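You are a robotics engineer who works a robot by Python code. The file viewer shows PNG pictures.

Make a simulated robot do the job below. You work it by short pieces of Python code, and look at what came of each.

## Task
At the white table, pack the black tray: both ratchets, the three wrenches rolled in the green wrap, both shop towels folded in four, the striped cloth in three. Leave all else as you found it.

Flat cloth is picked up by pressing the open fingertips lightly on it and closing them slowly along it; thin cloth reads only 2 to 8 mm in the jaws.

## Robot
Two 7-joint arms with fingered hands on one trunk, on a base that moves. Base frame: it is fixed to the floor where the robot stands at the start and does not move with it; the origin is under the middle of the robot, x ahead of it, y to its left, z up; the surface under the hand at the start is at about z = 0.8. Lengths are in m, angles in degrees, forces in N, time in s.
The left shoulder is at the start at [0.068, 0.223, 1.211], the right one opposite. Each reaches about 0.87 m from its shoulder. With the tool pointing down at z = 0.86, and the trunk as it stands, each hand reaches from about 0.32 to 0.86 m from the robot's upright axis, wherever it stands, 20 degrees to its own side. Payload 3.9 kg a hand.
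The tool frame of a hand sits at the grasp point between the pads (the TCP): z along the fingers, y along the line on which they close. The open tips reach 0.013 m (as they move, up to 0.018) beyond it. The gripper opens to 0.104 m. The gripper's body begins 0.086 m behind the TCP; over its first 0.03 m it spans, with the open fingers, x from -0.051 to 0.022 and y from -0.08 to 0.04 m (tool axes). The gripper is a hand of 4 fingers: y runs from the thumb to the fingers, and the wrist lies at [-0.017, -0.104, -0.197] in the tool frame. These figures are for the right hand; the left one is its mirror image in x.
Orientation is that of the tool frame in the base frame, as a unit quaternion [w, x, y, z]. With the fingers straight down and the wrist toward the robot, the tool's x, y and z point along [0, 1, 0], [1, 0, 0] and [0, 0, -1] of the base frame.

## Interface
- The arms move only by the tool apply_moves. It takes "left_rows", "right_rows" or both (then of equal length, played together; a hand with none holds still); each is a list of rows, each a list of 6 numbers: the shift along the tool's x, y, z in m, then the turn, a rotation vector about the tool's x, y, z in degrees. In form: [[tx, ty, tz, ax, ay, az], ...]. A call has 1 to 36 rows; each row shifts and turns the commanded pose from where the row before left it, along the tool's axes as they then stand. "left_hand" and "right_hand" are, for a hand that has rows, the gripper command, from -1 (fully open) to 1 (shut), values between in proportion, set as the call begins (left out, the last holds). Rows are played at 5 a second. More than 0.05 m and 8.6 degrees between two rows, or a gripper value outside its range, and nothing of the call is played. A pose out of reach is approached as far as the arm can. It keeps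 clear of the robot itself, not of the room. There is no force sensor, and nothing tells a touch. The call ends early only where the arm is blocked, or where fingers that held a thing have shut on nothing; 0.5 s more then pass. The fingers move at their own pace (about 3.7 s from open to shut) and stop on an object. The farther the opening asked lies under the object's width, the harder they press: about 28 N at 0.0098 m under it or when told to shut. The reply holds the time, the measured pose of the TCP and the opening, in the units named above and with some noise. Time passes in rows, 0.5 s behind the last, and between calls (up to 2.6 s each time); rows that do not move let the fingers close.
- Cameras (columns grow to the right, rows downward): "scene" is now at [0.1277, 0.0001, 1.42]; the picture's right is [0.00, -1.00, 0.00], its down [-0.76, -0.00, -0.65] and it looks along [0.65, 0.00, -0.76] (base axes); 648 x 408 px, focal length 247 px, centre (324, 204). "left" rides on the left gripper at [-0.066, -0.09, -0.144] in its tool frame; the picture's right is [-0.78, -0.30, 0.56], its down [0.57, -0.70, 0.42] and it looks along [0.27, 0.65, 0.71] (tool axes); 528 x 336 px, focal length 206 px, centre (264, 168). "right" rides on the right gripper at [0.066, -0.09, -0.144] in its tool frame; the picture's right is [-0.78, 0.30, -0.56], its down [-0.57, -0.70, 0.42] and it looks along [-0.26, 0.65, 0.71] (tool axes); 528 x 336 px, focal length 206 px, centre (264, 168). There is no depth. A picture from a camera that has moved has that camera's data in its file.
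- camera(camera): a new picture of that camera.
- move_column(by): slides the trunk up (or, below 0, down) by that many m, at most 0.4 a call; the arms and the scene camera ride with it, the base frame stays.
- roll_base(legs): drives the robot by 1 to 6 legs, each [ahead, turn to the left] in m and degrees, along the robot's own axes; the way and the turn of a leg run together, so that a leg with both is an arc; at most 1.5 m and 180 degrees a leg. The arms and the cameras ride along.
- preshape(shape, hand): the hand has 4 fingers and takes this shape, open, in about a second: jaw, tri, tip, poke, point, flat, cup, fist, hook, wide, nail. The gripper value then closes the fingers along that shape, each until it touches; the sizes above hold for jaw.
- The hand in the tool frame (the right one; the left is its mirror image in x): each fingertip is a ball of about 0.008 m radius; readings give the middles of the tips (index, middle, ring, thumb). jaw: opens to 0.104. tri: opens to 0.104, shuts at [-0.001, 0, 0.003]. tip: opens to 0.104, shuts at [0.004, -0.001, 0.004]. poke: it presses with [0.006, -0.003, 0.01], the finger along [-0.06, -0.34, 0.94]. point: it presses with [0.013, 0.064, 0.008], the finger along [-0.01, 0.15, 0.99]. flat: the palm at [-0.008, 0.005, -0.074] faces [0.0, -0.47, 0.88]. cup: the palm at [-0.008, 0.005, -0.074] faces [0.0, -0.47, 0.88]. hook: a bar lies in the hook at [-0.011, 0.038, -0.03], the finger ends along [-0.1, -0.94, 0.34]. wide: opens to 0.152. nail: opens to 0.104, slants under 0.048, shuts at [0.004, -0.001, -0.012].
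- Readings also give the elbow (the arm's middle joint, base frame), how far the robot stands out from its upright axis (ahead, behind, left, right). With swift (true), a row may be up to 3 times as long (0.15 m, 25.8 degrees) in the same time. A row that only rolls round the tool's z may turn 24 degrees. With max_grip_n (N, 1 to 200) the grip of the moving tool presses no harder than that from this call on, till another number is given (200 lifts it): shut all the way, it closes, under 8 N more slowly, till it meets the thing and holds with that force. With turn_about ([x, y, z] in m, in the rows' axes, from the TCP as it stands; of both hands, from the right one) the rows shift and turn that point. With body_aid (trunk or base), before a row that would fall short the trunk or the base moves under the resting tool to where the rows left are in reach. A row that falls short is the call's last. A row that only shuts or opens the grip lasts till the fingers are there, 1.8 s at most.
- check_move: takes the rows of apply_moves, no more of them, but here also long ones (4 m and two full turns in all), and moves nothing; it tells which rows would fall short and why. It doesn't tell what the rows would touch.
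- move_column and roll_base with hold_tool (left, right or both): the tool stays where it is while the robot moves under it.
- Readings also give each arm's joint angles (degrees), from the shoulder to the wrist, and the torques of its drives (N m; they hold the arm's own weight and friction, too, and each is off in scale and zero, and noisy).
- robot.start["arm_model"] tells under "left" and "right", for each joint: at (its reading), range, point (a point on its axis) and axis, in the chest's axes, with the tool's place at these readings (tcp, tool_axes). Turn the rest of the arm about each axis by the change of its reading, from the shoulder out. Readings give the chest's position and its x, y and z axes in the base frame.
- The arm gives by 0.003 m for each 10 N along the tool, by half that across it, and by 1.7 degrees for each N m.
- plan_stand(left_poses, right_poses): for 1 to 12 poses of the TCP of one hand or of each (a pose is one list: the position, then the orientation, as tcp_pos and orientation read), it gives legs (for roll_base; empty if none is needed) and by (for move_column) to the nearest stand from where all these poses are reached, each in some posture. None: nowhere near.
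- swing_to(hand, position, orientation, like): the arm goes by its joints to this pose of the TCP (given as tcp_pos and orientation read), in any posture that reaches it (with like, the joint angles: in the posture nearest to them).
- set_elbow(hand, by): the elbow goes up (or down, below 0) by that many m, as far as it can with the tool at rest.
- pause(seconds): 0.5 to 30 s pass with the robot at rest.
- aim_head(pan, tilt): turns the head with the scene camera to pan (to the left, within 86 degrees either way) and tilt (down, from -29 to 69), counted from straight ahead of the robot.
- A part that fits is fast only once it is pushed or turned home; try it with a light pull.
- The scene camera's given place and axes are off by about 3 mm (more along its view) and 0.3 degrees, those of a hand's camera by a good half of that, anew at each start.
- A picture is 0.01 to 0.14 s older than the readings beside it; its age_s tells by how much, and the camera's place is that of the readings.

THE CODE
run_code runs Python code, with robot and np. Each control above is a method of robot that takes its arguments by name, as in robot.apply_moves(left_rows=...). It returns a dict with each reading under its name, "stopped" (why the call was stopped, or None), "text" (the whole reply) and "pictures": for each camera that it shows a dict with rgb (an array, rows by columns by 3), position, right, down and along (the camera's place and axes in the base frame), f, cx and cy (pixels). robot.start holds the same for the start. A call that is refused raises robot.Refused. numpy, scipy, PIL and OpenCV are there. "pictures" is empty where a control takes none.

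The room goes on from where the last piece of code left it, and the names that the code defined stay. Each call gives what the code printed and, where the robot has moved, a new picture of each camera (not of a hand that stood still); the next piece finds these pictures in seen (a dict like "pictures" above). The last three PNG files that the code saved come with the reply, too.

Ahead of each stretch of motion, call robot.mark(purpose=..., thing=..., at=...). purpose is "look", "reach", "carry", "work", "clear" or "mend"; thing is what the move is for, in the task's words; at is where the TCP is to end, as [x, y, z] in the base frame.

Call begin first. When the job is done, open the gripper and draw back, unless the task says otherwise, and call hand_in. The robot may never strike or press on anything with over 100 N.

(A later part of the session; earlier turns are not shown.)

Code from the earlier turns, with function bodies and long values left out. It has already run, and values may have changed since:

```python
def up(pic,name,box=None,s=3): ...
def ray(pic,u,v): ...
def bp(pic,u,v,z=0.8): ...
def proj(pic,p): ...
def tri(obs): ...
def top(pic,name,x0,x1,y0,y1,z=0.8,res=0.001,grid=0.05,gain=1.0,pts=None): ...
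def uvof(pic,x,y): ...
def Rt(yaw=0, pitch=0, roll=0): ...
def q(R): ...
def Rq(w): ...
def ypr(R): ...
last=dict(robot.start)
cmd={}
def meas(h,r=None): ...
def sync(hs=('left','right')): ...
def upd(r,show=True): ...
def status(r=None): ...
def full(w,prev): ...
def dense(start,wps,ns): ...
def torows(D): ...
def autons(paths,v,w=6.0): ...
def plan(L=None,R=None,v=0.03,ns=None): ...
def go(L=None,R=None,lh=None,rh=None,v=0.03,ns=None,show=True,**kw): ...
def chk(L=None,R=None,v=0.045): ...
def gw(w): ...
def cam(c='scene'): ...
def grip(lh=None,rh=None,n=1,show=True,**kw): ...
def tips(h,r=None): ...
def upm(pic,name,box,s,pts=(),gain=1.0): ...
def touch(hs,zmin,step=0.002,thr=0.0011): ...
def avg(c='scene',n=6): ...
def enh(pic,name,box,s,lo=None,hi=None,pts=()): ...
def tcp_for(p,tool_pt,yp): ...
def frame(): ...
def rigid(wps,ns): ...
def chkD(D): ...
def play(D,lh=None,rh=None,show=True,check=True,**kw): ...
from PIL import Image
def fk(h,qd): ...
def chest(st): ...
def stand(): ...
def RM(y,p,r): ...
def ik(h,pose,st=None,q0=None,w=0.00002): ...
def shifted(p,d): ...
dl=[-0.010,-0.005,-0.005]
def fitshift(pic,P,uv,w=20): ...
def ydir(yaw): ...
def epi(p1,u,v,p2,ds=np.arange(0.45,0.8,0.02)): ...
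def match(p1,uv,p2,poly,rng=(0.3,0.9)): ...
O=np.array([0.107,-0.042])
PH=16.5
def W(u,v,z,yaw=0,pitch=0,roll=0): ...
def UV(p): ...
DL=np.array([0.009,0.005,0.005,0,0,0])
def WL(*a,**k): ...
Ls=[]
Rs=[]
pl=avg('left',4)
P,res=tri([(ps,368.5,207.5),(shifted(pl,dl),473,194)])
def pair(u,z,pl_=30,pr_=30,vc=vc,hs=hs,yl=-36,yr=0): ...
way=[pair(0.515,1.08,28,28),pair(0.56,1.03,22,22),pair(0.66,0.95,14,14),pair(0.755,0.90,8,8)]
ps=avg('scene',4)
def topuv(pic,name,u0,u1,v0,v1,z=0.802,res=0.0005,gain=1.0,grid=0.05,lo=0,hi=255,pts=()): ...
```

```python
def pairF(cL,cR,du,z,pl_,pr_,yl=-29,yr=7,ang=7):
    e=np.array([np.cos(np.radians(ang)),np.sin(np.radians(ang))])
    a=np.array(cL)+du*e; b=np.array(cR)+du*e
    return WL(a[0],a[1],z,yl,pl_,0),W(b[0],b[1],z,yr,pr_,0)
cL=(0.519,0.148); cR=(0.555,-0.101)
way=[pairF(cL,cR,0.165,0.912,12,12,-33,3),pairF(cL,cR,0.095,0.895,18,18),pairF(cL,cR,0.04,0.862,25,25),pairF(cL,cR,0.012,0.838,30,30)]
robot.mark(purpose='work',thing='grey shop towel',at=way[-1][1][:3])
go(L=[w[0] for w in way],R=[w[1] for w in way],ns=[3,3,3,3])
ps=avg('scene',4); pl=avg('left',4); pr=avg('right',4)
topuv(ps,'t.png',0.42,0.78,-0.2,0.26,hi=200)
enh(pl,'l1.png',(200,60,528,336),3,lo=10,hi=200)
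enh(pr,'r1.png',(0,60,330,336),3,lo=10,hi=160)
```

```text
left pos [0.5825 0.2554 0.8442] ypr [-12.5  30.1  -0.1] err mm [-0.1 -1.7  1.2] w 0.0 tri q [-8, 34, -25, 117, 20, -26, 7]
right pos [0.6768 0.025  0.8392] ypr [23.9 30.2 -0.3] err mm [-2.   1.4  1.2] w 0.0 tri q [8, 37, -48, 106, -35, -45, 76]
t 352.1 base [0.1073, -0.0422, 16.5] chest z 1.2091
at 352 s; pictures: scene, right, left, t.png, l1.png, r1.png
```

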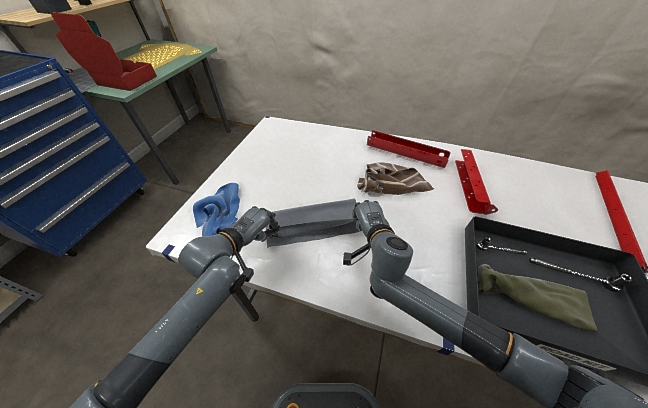

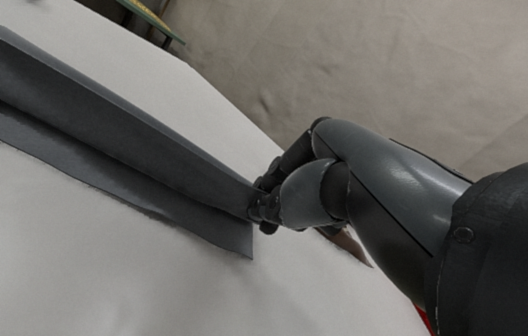

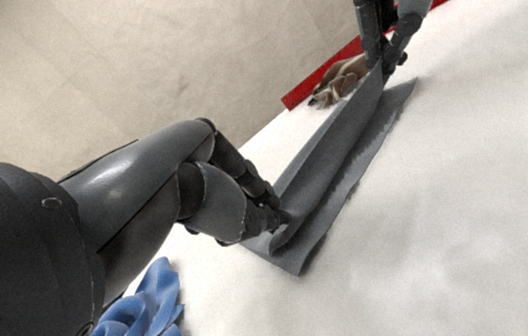

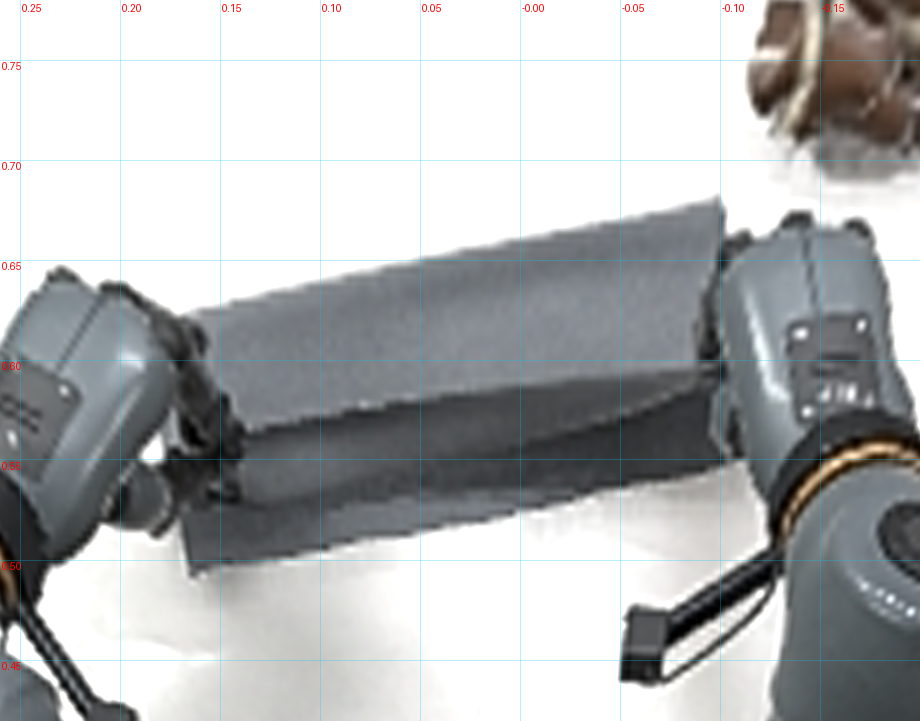

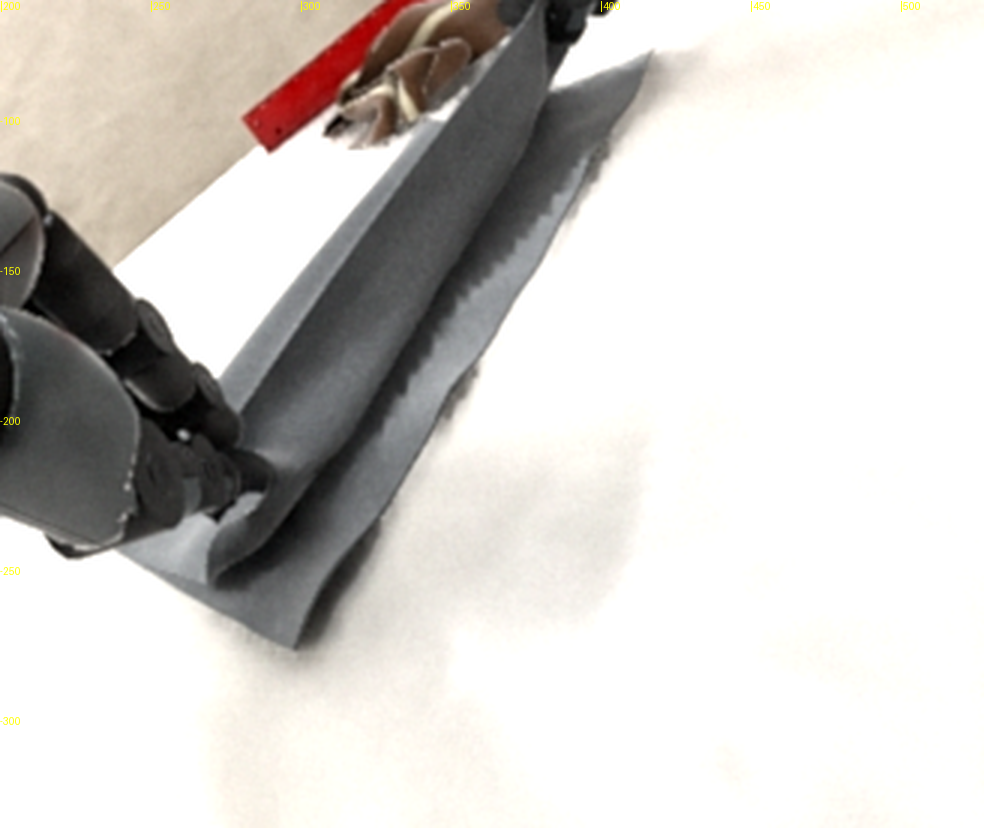

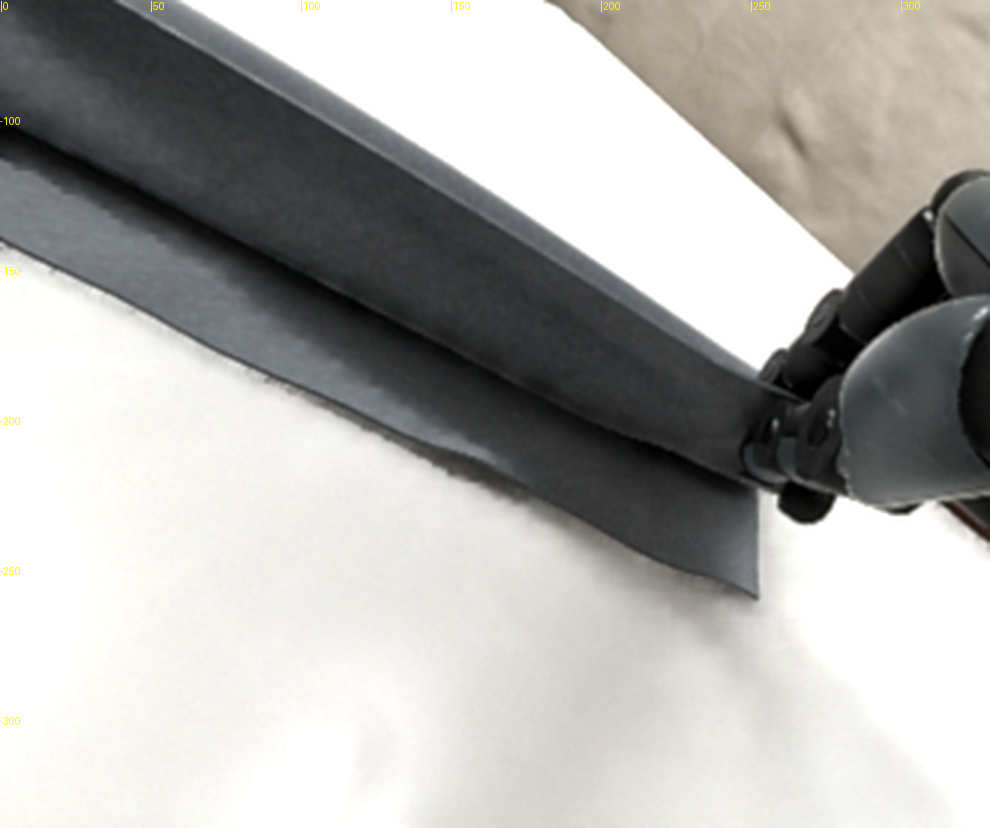

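```python
cL=(0.5025,0.148); cR=(0.556,-0.098)
PF=lambda du,z,p,**k: pairF(cL,cR,du,z,p,p,-27,10,10.8)
way=[PF(0.09,0.885,22),PF(0.19,0.912,14)]
robot.mark(purpose='mend',thing='grey shop towel',at=way[-1][1][:3])
go(L=[w[0] for w in way],R=[w[1] for w in way],ns=[3,4],show=False)
ps=avg('scene',4); topuv(ps,'t0.png',0.42,0.78,-0.2,0.26,hi=200)
pl=avg('left',2); enh(pl,'l0.png',(200,0,528,336),3,lo=10,hi=200)
```

```text
at 354 s; pictures: scene, right, left, t0.png, l0.png
```

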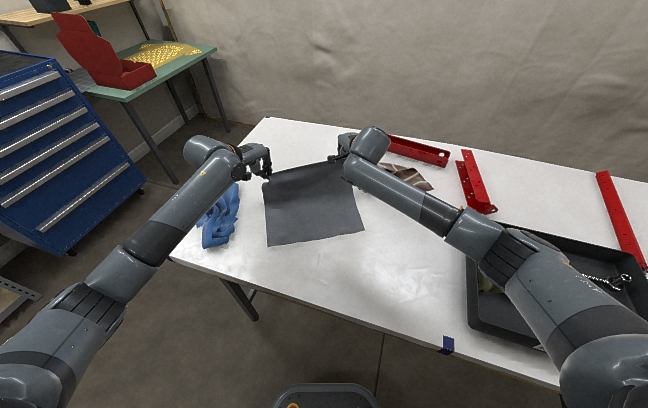

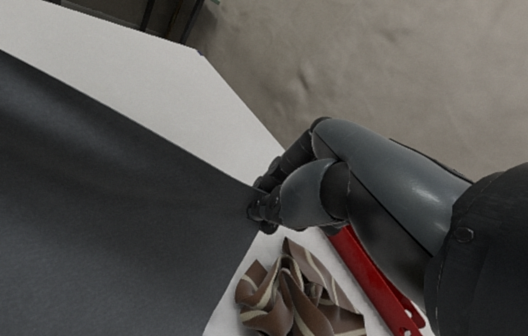

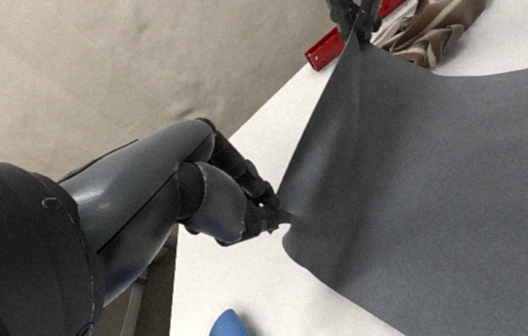

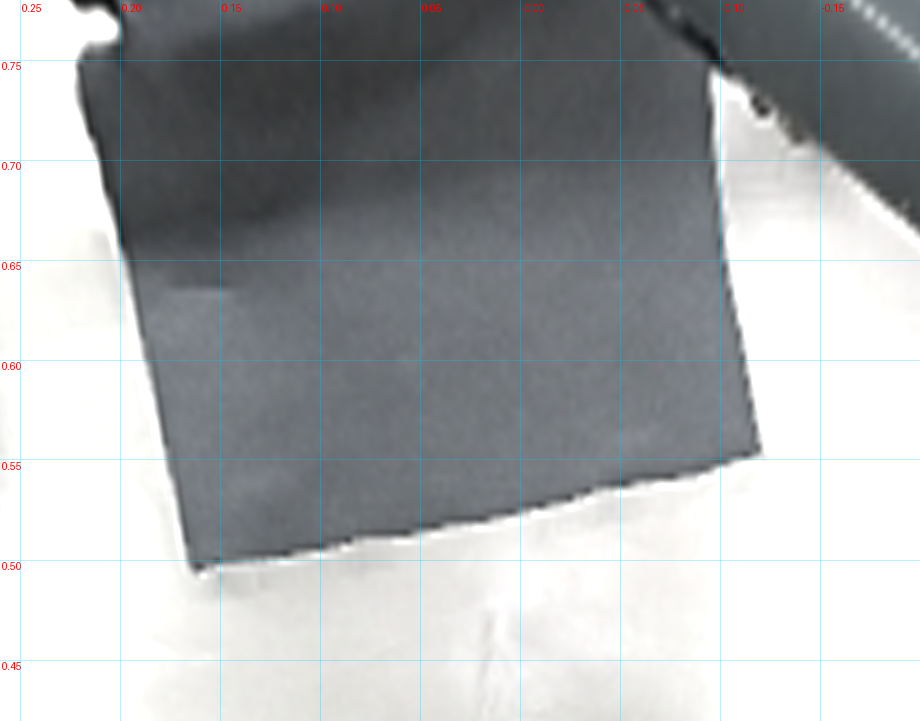

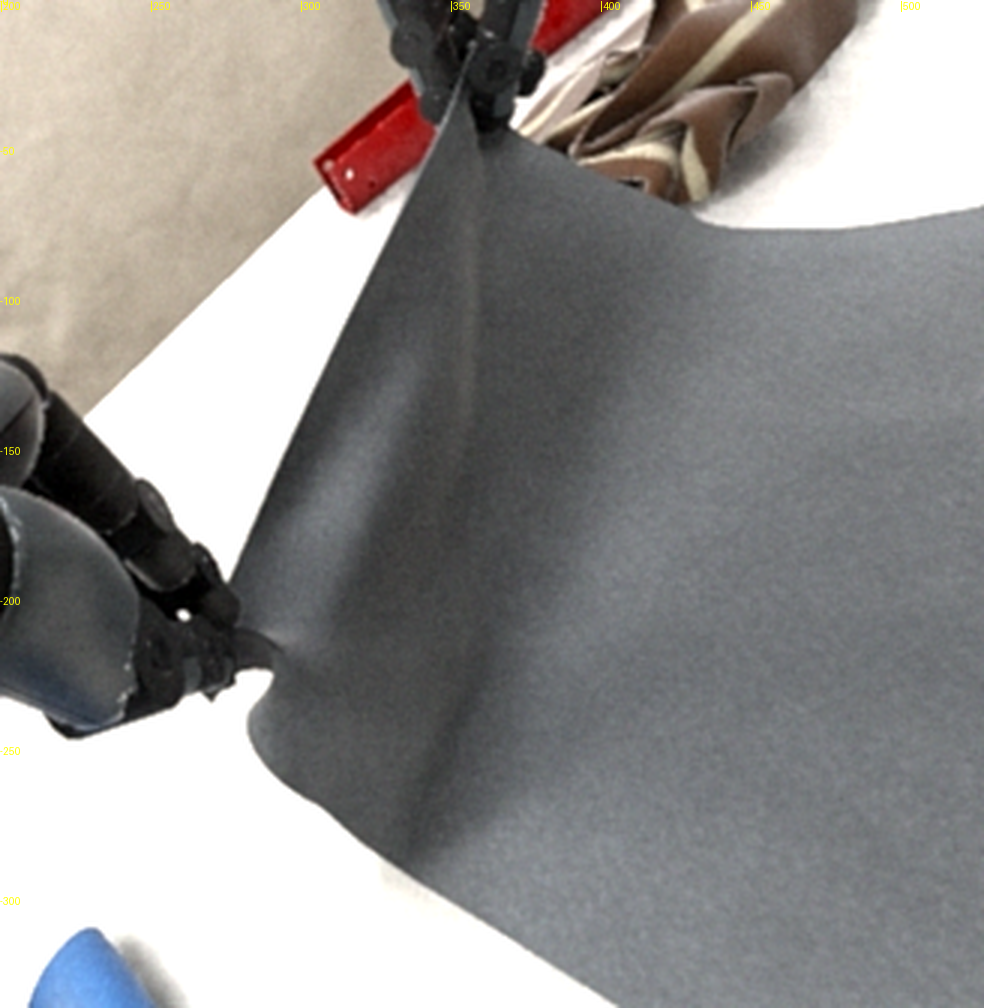

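```python
cL=(0.509,0.150); cR=(0.561,-0.096)
PF=lambda du,z,p,**k: pairF(cL,cR,du,z,p,p,-27,11,11.9)
way=[PF(0.135,0.912,18),PF(0.075,0.866,26),PF(0.028,0.83,32)]
robot.mark(purpose='work',thing='grey shop towel',at=way[-1][1][:3])
go(L=[w[0] for w in way],R=[w[1] for w in way],ns=[3,4,4])
ps=avg('scene',4); pl=avg('left',4); pr=avg('right',4)
topuv(ps,'t.png',0.42,0.78,-0.2,0.26,hi=200)
enh(pl,'l1.png',(200,60,528,336),3,lo=10,hi=200)
enh(pr,'r1.png',(0,60,330,336),3,lo=10,hi=160)
```

```text
left pos [0.5858 0.263  0.8363] ypr [-10.5  32.2  -0.2] err mm [-0.3 -1.7  1.3] w 0.0 tri q [-9, 32, -24, 115, 18, -23, 7]
right pos [0.6953 0.0401 0.8311] ypr [27.8 32.   0. ] err mm [-1.5  1.5  1.1] w 0.0 tri q [9, 35, -47, 100, -37, -36, 77]
t 356.9 base [0.1073, -0.0422, 16.5] chest z 1.21
at 357 s; pictures: scene, right, left, t.png, l1.png, r1.png
```

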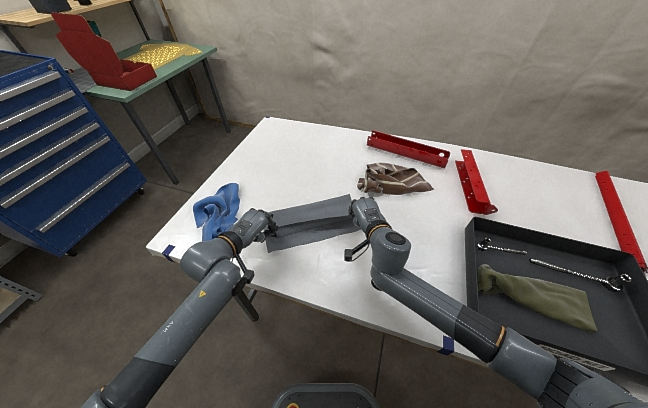

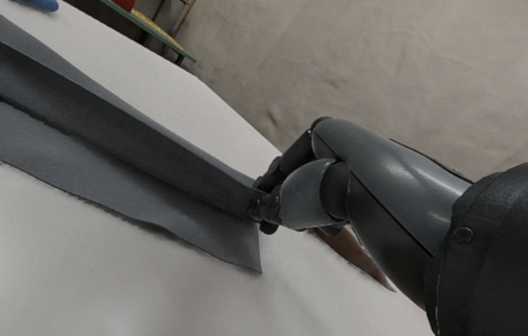

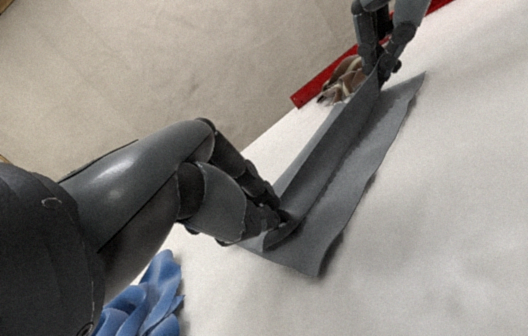

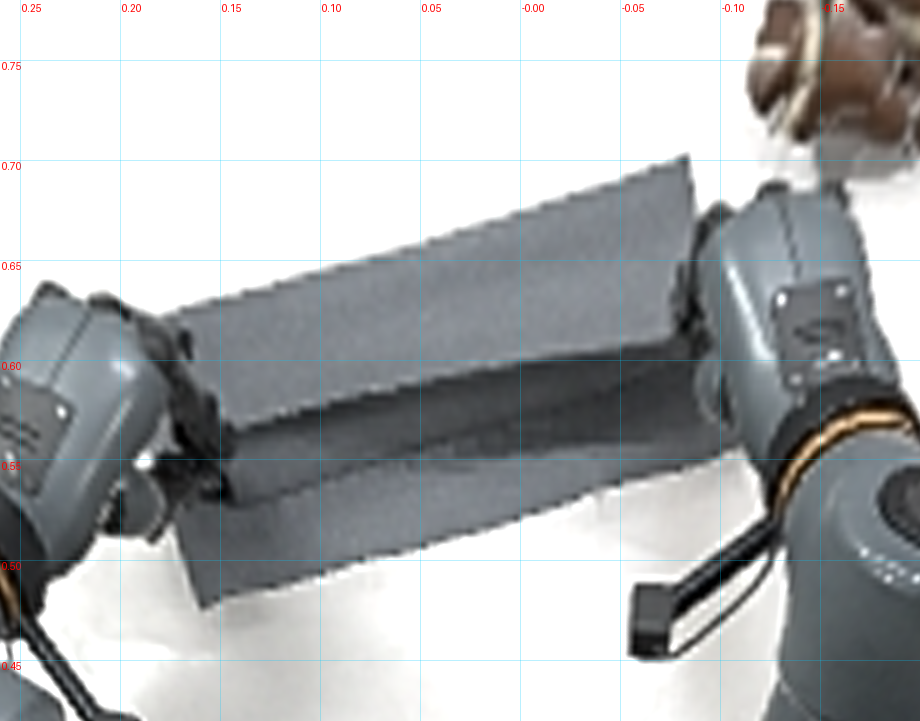

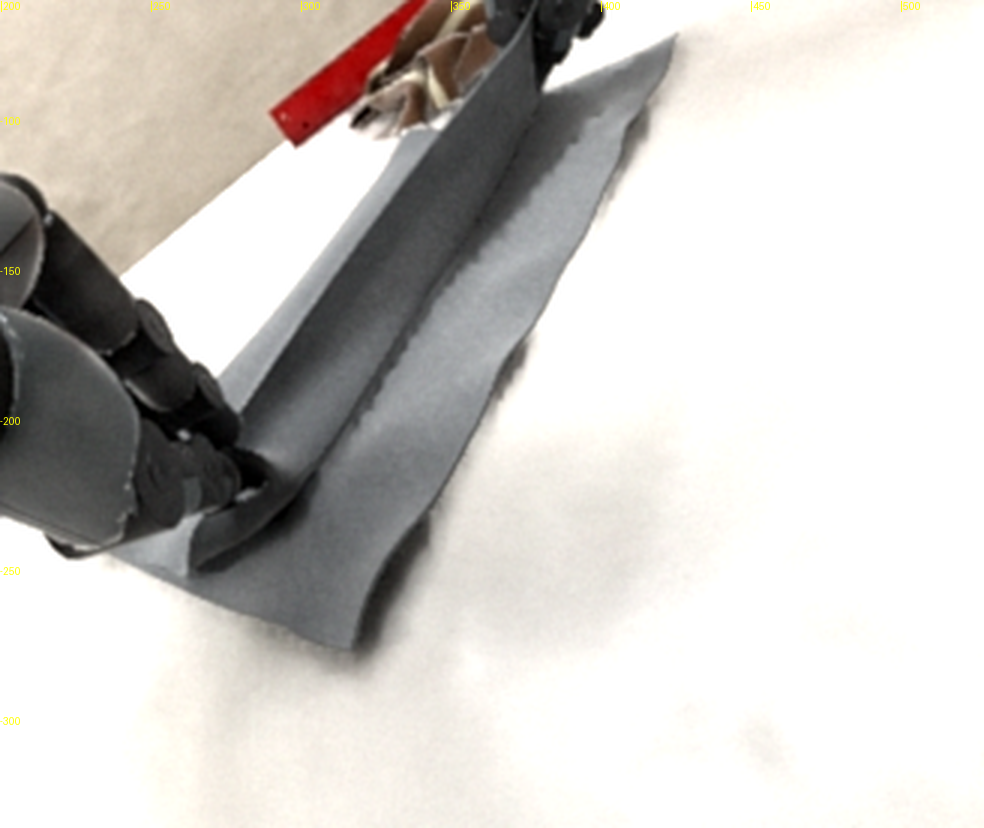

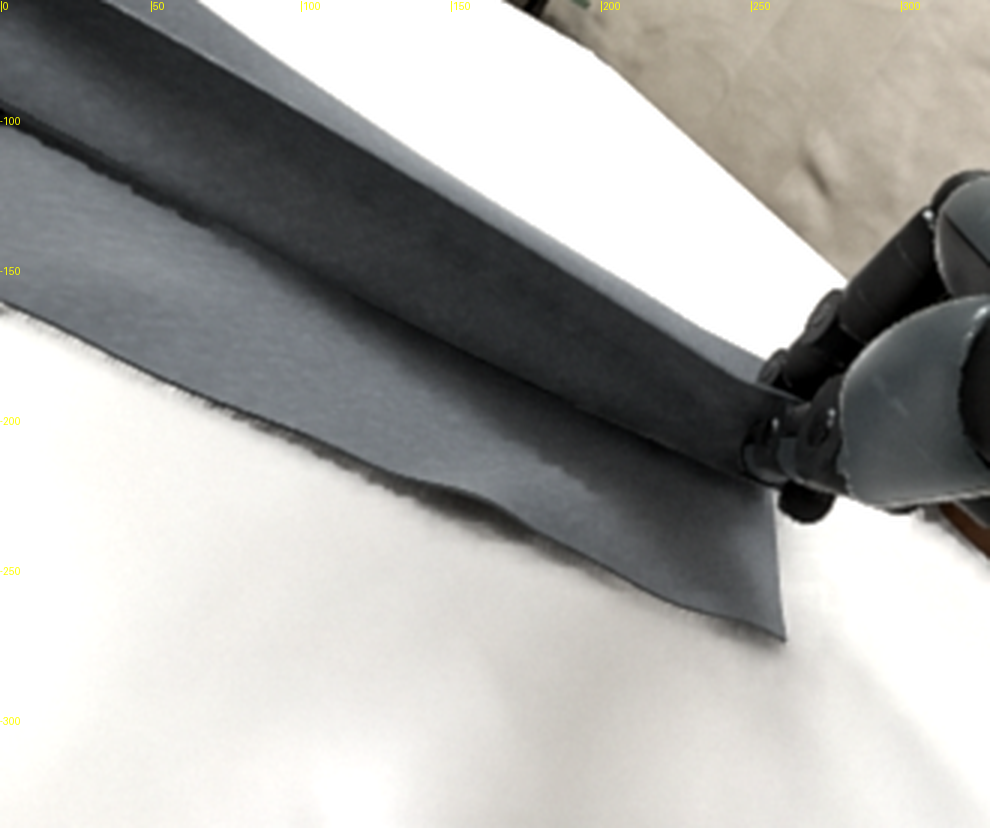

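```python
a=UV(np.array(cmd['left'][:3])-DL[:3]); b=UV(cmd['right'][:3]); print(a,b)
e=np.array([np.cos(np.radians(16)),np.sin(np.radians(16))])
a2=a[:2]-0.044*e; b2=b[:2]-0.028*e; print(a2,b2,np.linalg.norm(a2-b2))
L1=WL(a2[0],a2[1],0.822,-27,34,0); R1=W(b2[0],b2[1],0.819,14,34,0)
robot.mark(purpose='work',thing='grey shop towel',at=R1[:3])
go(L=[L1],R=[R1],ns=[4])
ps=avg('scene',4); pl=avg('left',4); pr=avg('right',4)
topuv(ps,'t.png',0.42,0.78,-0.2,0.26,hi=200)
enh(pl,'l1.png',(200,60,528,336),3,lo=10,hi=200)
enh(pr,'r1.png',(0,60,330,336),3,lo=10,hi=160)
```

```text
[0.5364 0.1558 0.83  ] [ 0.5884 -0.0902  0.83  ]
[0.4941 0.1436] [ 0.5615 -0.0979] 0.2508101317671396
left pos [0.548  0.2402 0.8276] ypr [-10.6  33.9   0. ] err mm [-1.  -0.9  0.6] w 0.0 tri q [-18, 29, -25, 119, 13, -19, 5]
right pos [0.6707 0.0242 0.8195] ypr [30.7 34.  -0.3] err mm [-2.5  0.6  0.5] w 0.0 tri q [3, 36, -44, 101, -46, -30, 81]
t 358.1 base [0.1073, -0.0422, 16.5] chest z 1.21
at 358 s; pictures: scene, right, left, t.png, l1.png, r1.png
```

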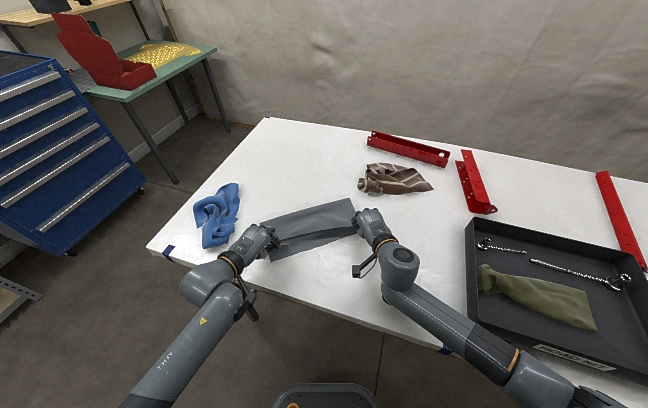

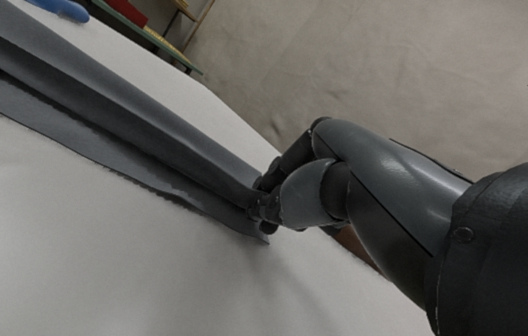

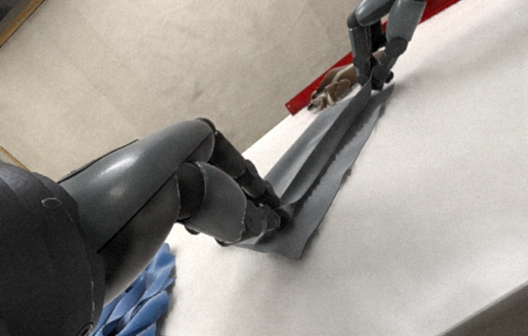

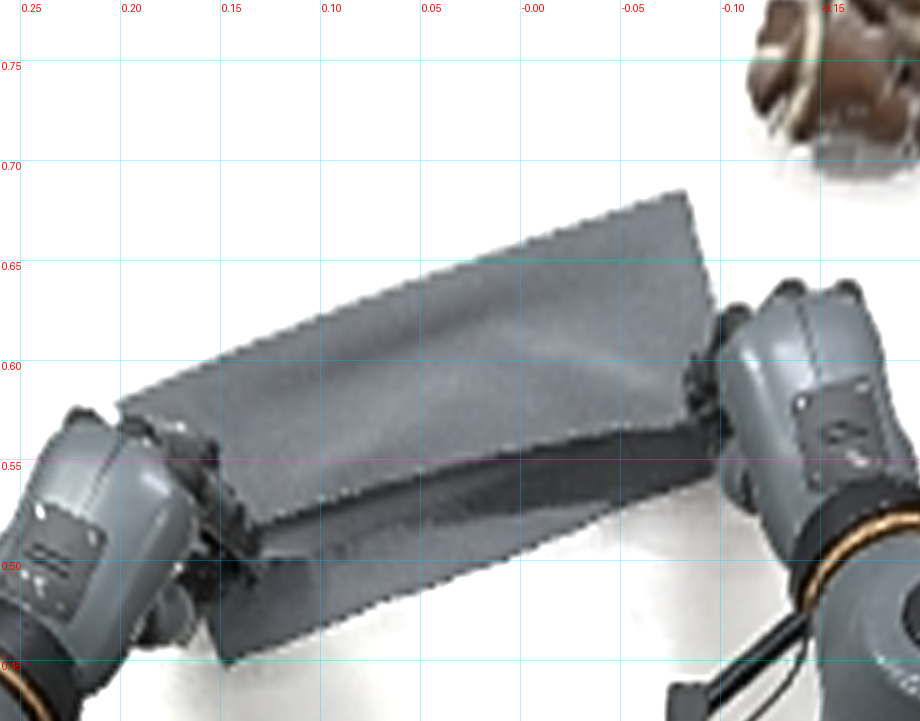

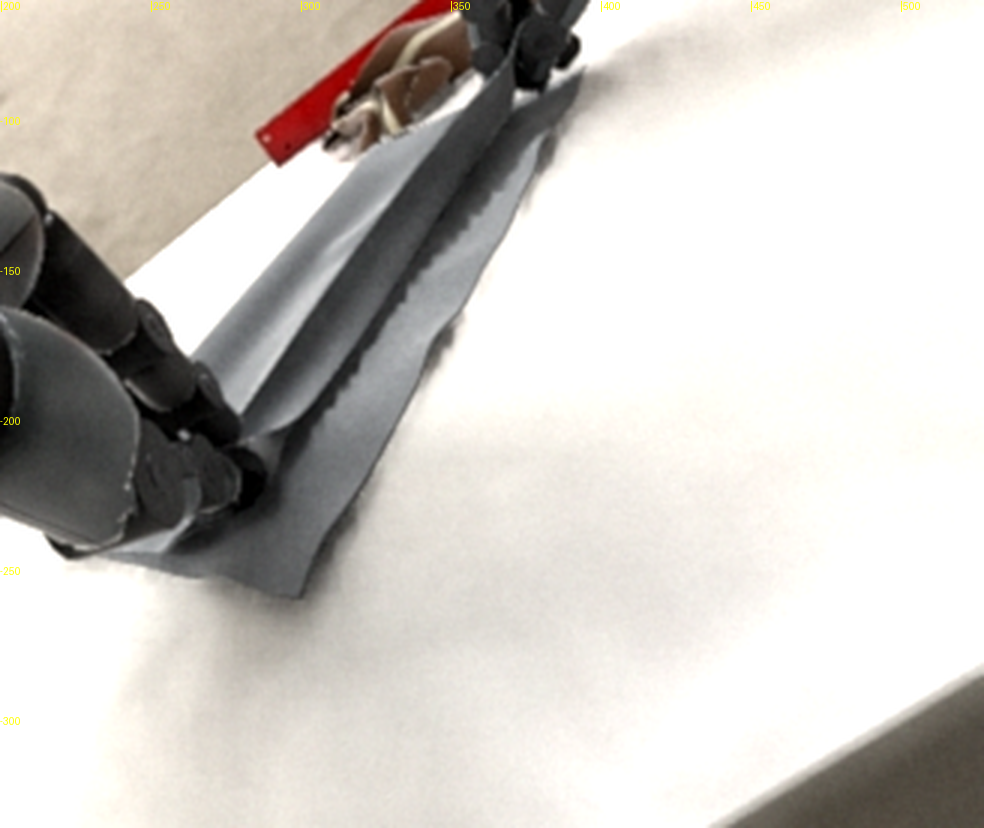

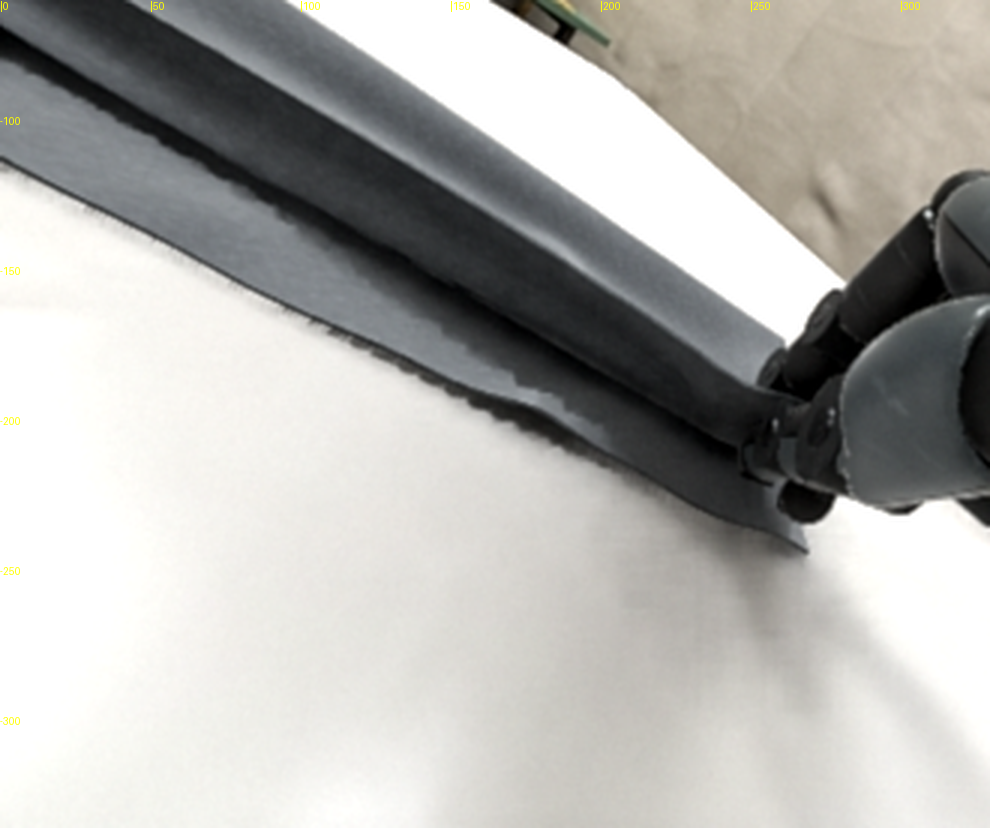

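```python
e=np.array([np.cos(np.radians(19)),np.sin(np.radians(19))])
def PB(d,z,p,dv=0):
    a=a2-d*e; b=b2-d*e
    return WL(a[0],a[1]+dv,z+0.002,-22,p,0),W(b[0],b[1]-dv,z,16,p,0)
way=[PB(0.008,0.822,24),PB(0.012,0.822,22),PB(0.05,0.824,20),PB(0.06,0.90,12,0.04)]
robot.mark(purpose='clear',thing='grey shop towel',at=way[-1][1][:3])
go(L=[w[0] for w in way],R=[w[1] for w in way],ns=[3,3,4,3],lh=gw(0.018),rh=gw(0.018))
ps=avg('scene',4); pl=avg('left',4); pr=avg('right',4)
topuv(ps,'t.png',0.38,0.74,-0.2,0.26,hi=200)
enh(pl,'l1.png',(200,40,528,316),3,lo=10,hi=200)
enh(pr,'r1.png',(0,40,330,316),3,lo=10,hi=160)
```

```text
left pos [0.4885 0.2436 0.908 ] ypr [-5.6 12.3 -0.1] err mm [-0.3 -1.   1. ] w 0.0176 tri q [-15, 29, -20, 141, 13, -66, 12]
right pos [ 0.6339 -0.0503  0.8994] ypr [32.6 12.4  0.1] err mm [-1.8 -0.7 -0.6] w 0.0202 tri q [14, 68, -47, 133, 9, -51, 63]
t 361.3 base [0.1073, -0.0422, 16.5] chest z 1.2094
at 361 s; pictures: scene, right, left, t.png, l1.png, r1.png
```

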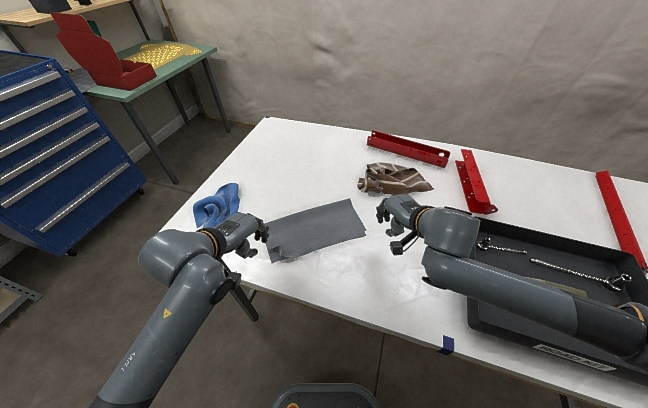

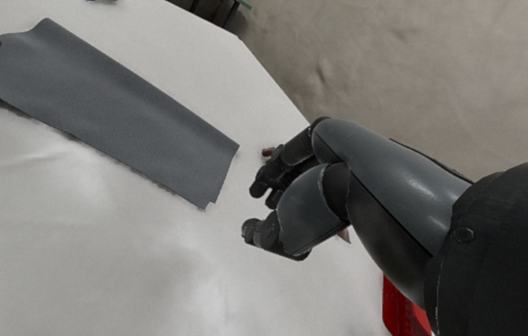

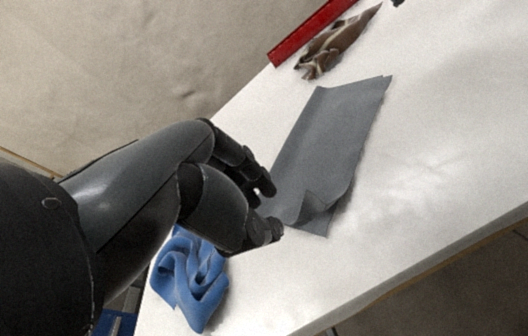

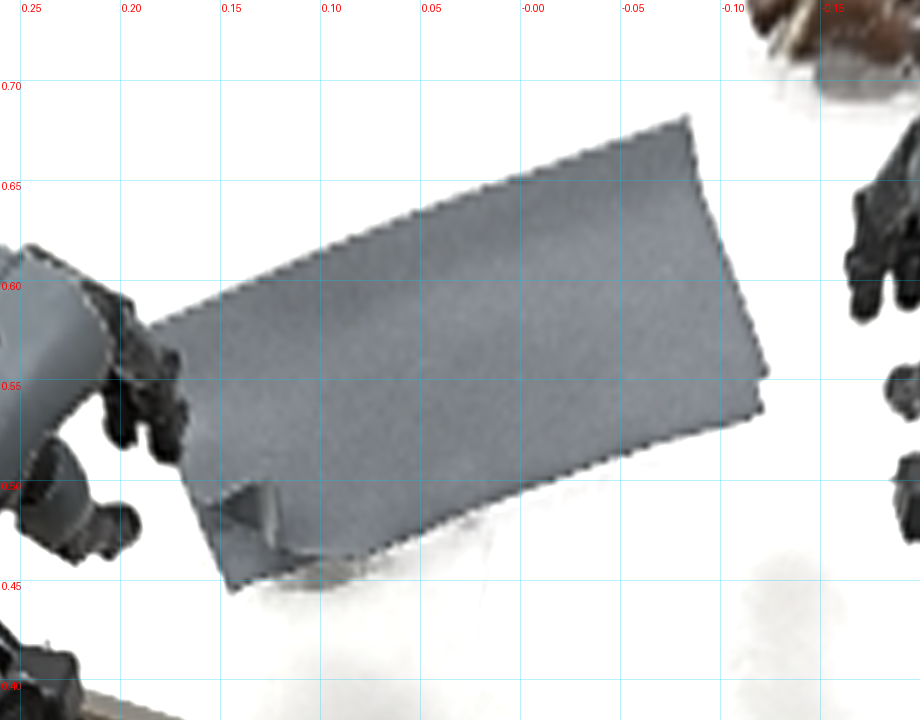

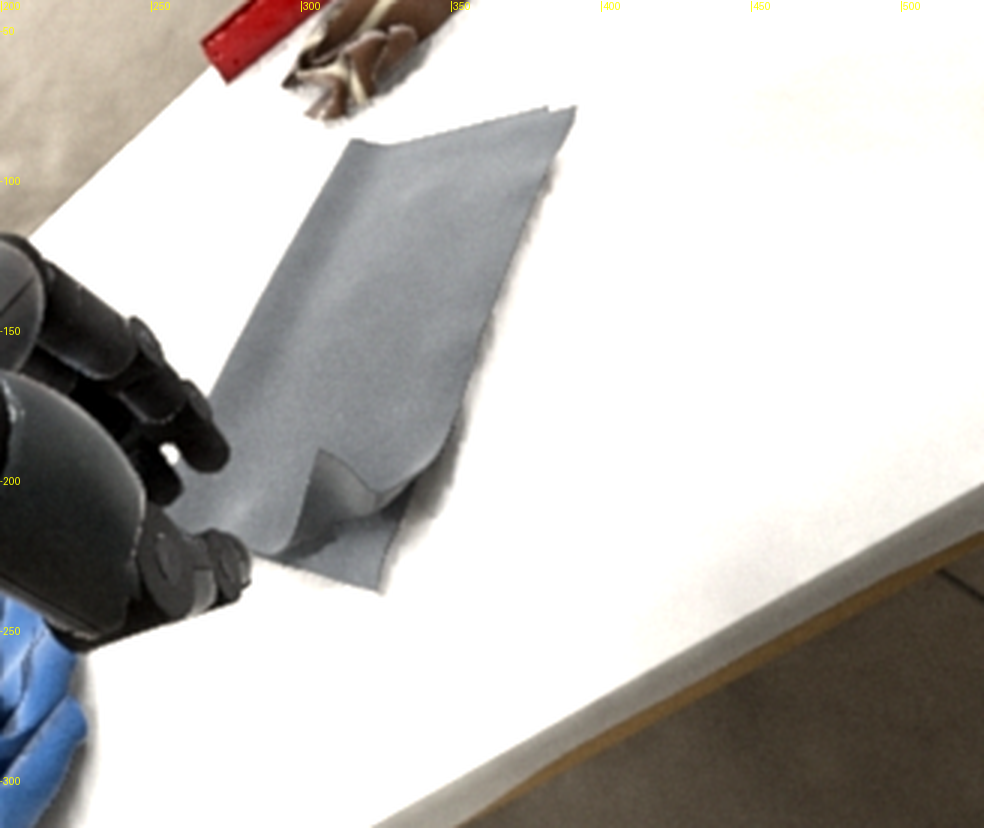

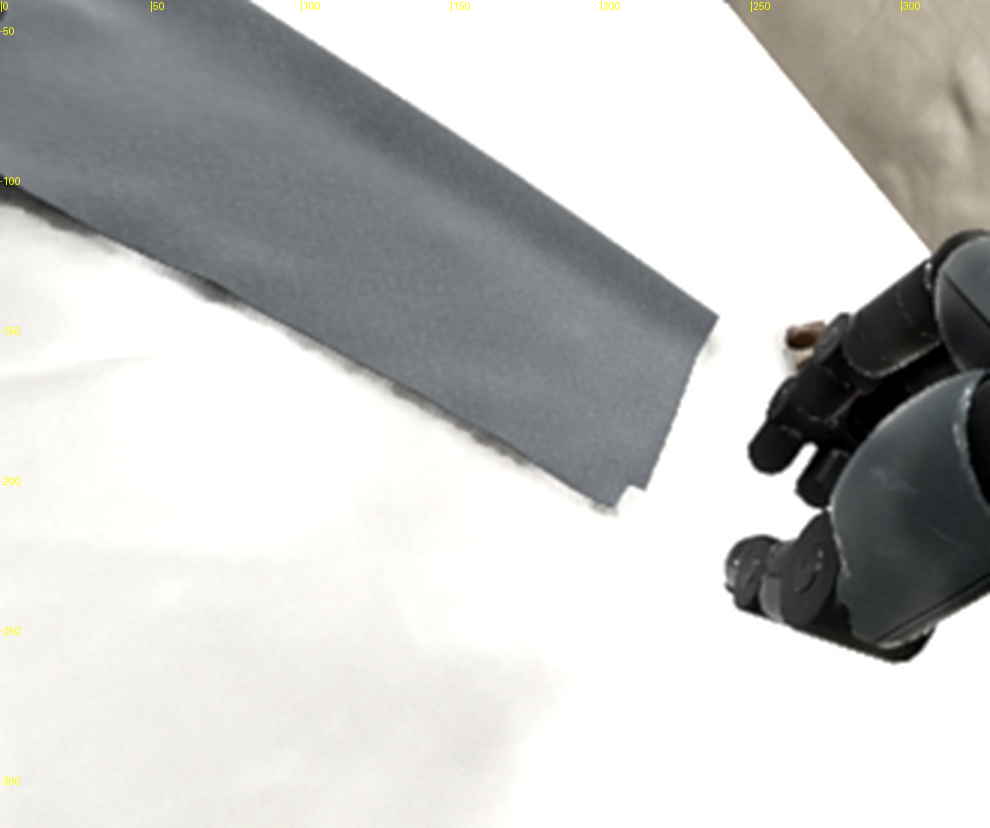

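```python
PS7,PL7,PR7=ps,pl,pr
enh(ps,'s1.png',(255,225,315,275),16,lo=20,hi=170)
enh(pl,'l1.png',(275,175,365,245),11,lo=30,hi=170)
for nm,(u,v) in dict(bl=(327,237),foldL=(290,224),foldR=(347,190)).items(): print(nm,UV(bp(shifted(pl,dl),u,v,0.803)))
for nm,(u,v) in dict(tr=(204,209),br=(215,202.5),fr=(239,145)).items(): print(nm,UV(bp(pr,u,v,0.802 if nm!='fr' else 0.812)))
print('fl',UV(bp(pr,46,17,0.812)))
for z in (0.82,0.83,0.84,0.85): 
    P=bp(shifted(pl,dl),306,189,z); print(z,UV(P),proj(ps,P))
```

```text
bl [0.4376 0.1477 0.803 ]
foldL [0.4911 0.1673 0.803 ]
foldR [0.457  0.0875 0.803 ]
tr [ 0.5361 -0.1208  0.802 ]
br [ 0.5556 -0.1244  0.802 ]
fr [ 0.6761 -0.0801  0.812 ]
fl [0.5662 0.1991 0.812 ]
0.82 [0.4941 0.1177 0.82  ] [283.0995 243.8372]
0.83 [0.4846 0.1192 0.83  ] [281.726  244.8943]
0.84 [0.4751 0.1207 0.84  ] [280.2957 245.9952]
0.85 [0.4656 0.1222 0.85  ] [278.8049 247.1427]
at 361 s; pictures: s1.png, l1.png
```

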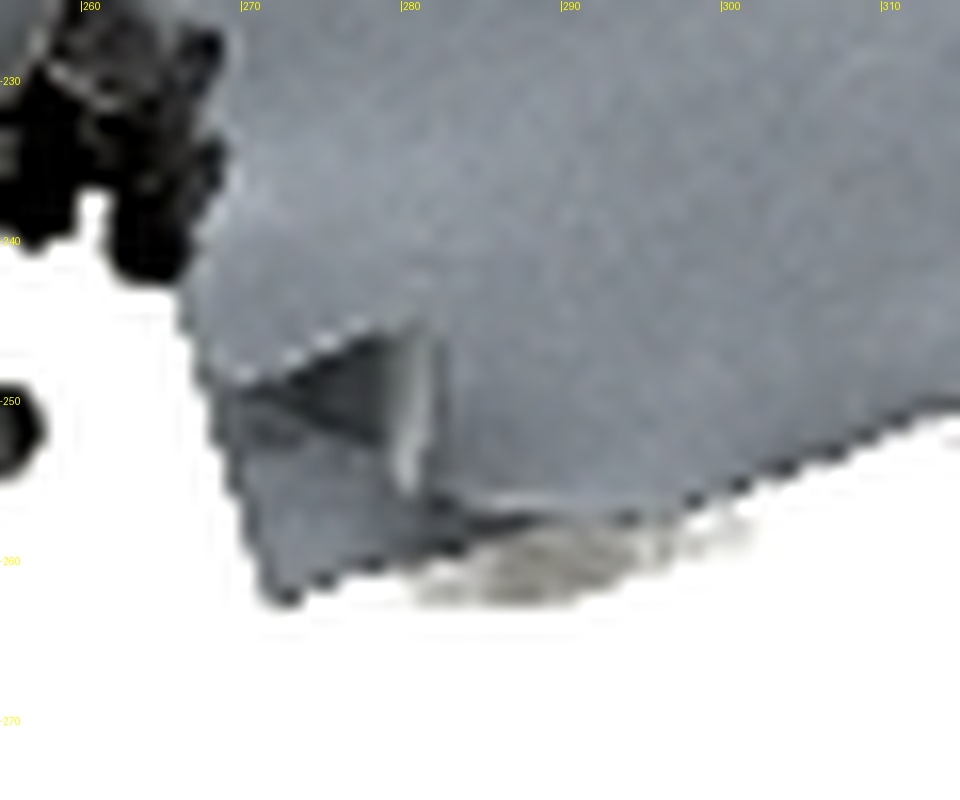

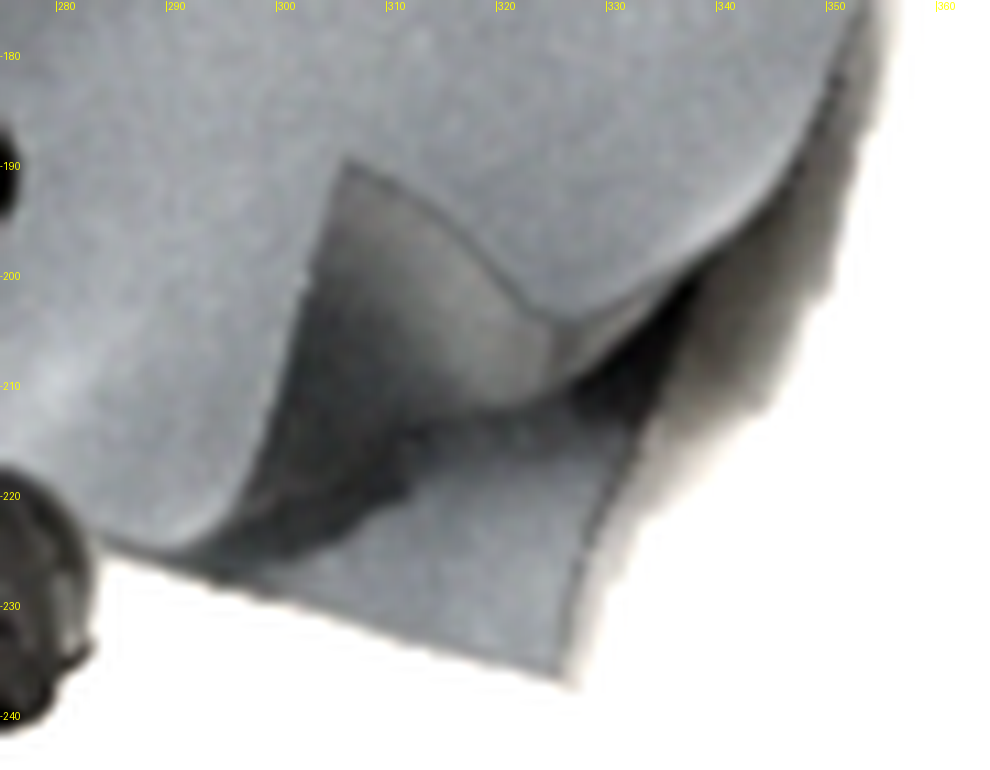

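```python
t0=np.array([0.515,0.10])+0.017*np.array([0.84,-0.54])
robot.mark(purpose='mend',thing='grey shop towel',at=WL(t0[0],t0[1],0.815)[:3])
go(L=[WL(0.505,0.125,0.885,-30,5,0),WL(t0[0],t0[1],0.855,-33,0,0),WL(t0[0],t0[1],0.821,-33,0,0)],R=[W(0.53,-0.125,0.91,45,6,0),W(0.565,-0.10,0.92,70,2,0),W(0.585,-0.085,0.92,90,0,0)],rh=gw(0.05),ns=[3,3,3])
touch(['left'],0.812)
status()
pl=avg('left',2); enh(pl,'l1.png',(200,130,400,320),5,lo=0,hi=200)
```

```text
left pos [0.5968 0.2004 0.8266] ypr [-16.4   0.    0.3] err mm [-0.9 -0.   0.6] w 0.0176 tri q [12, 24, -31, 110, 22, -69, 8]
right pos [0.6901 0.043  0.9204] ypr [106.8   0.2  -0. ] err mm [-2.   0.4  0.4] w 0.0496 tri q [60, 53, -59, 92, 104, -62, -48]
t 364.2 base [0.1073, -0.0422, 16.5] chest z 1.2096
left cmd z 0.8240 err 0.6 mm
left cmd z 0.8220 err 0.9 mm
left cmd z 0.8200 err 0.6 mm
left cmd z 0.8180 err 0.8 mm
left cmd z 0.8160 err 0.9 mm
left cmd z 0.8140 err 2.6 mm
left pos [0.5974 0.1999 0.8166] ypr [-16.3   0.1   0.2] err mm [-0.3 -0.5  2.6] w 0.0176 tri q [11, 24, -32, 109, 22, -67, 8]
right pos [0.6898 0.0426 0.9205] ypr [106.6   0.2  -0.1] err mm [-2.3 -0.   0.5] w 0.0496 tri q [60, 53, -59, 93, 104, -62, -48]
t 367.3 base [0.1073, -0.0422, 16.5] chest z 1.2097
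at 367 s; pictures: scene, right, left, l1.png
```

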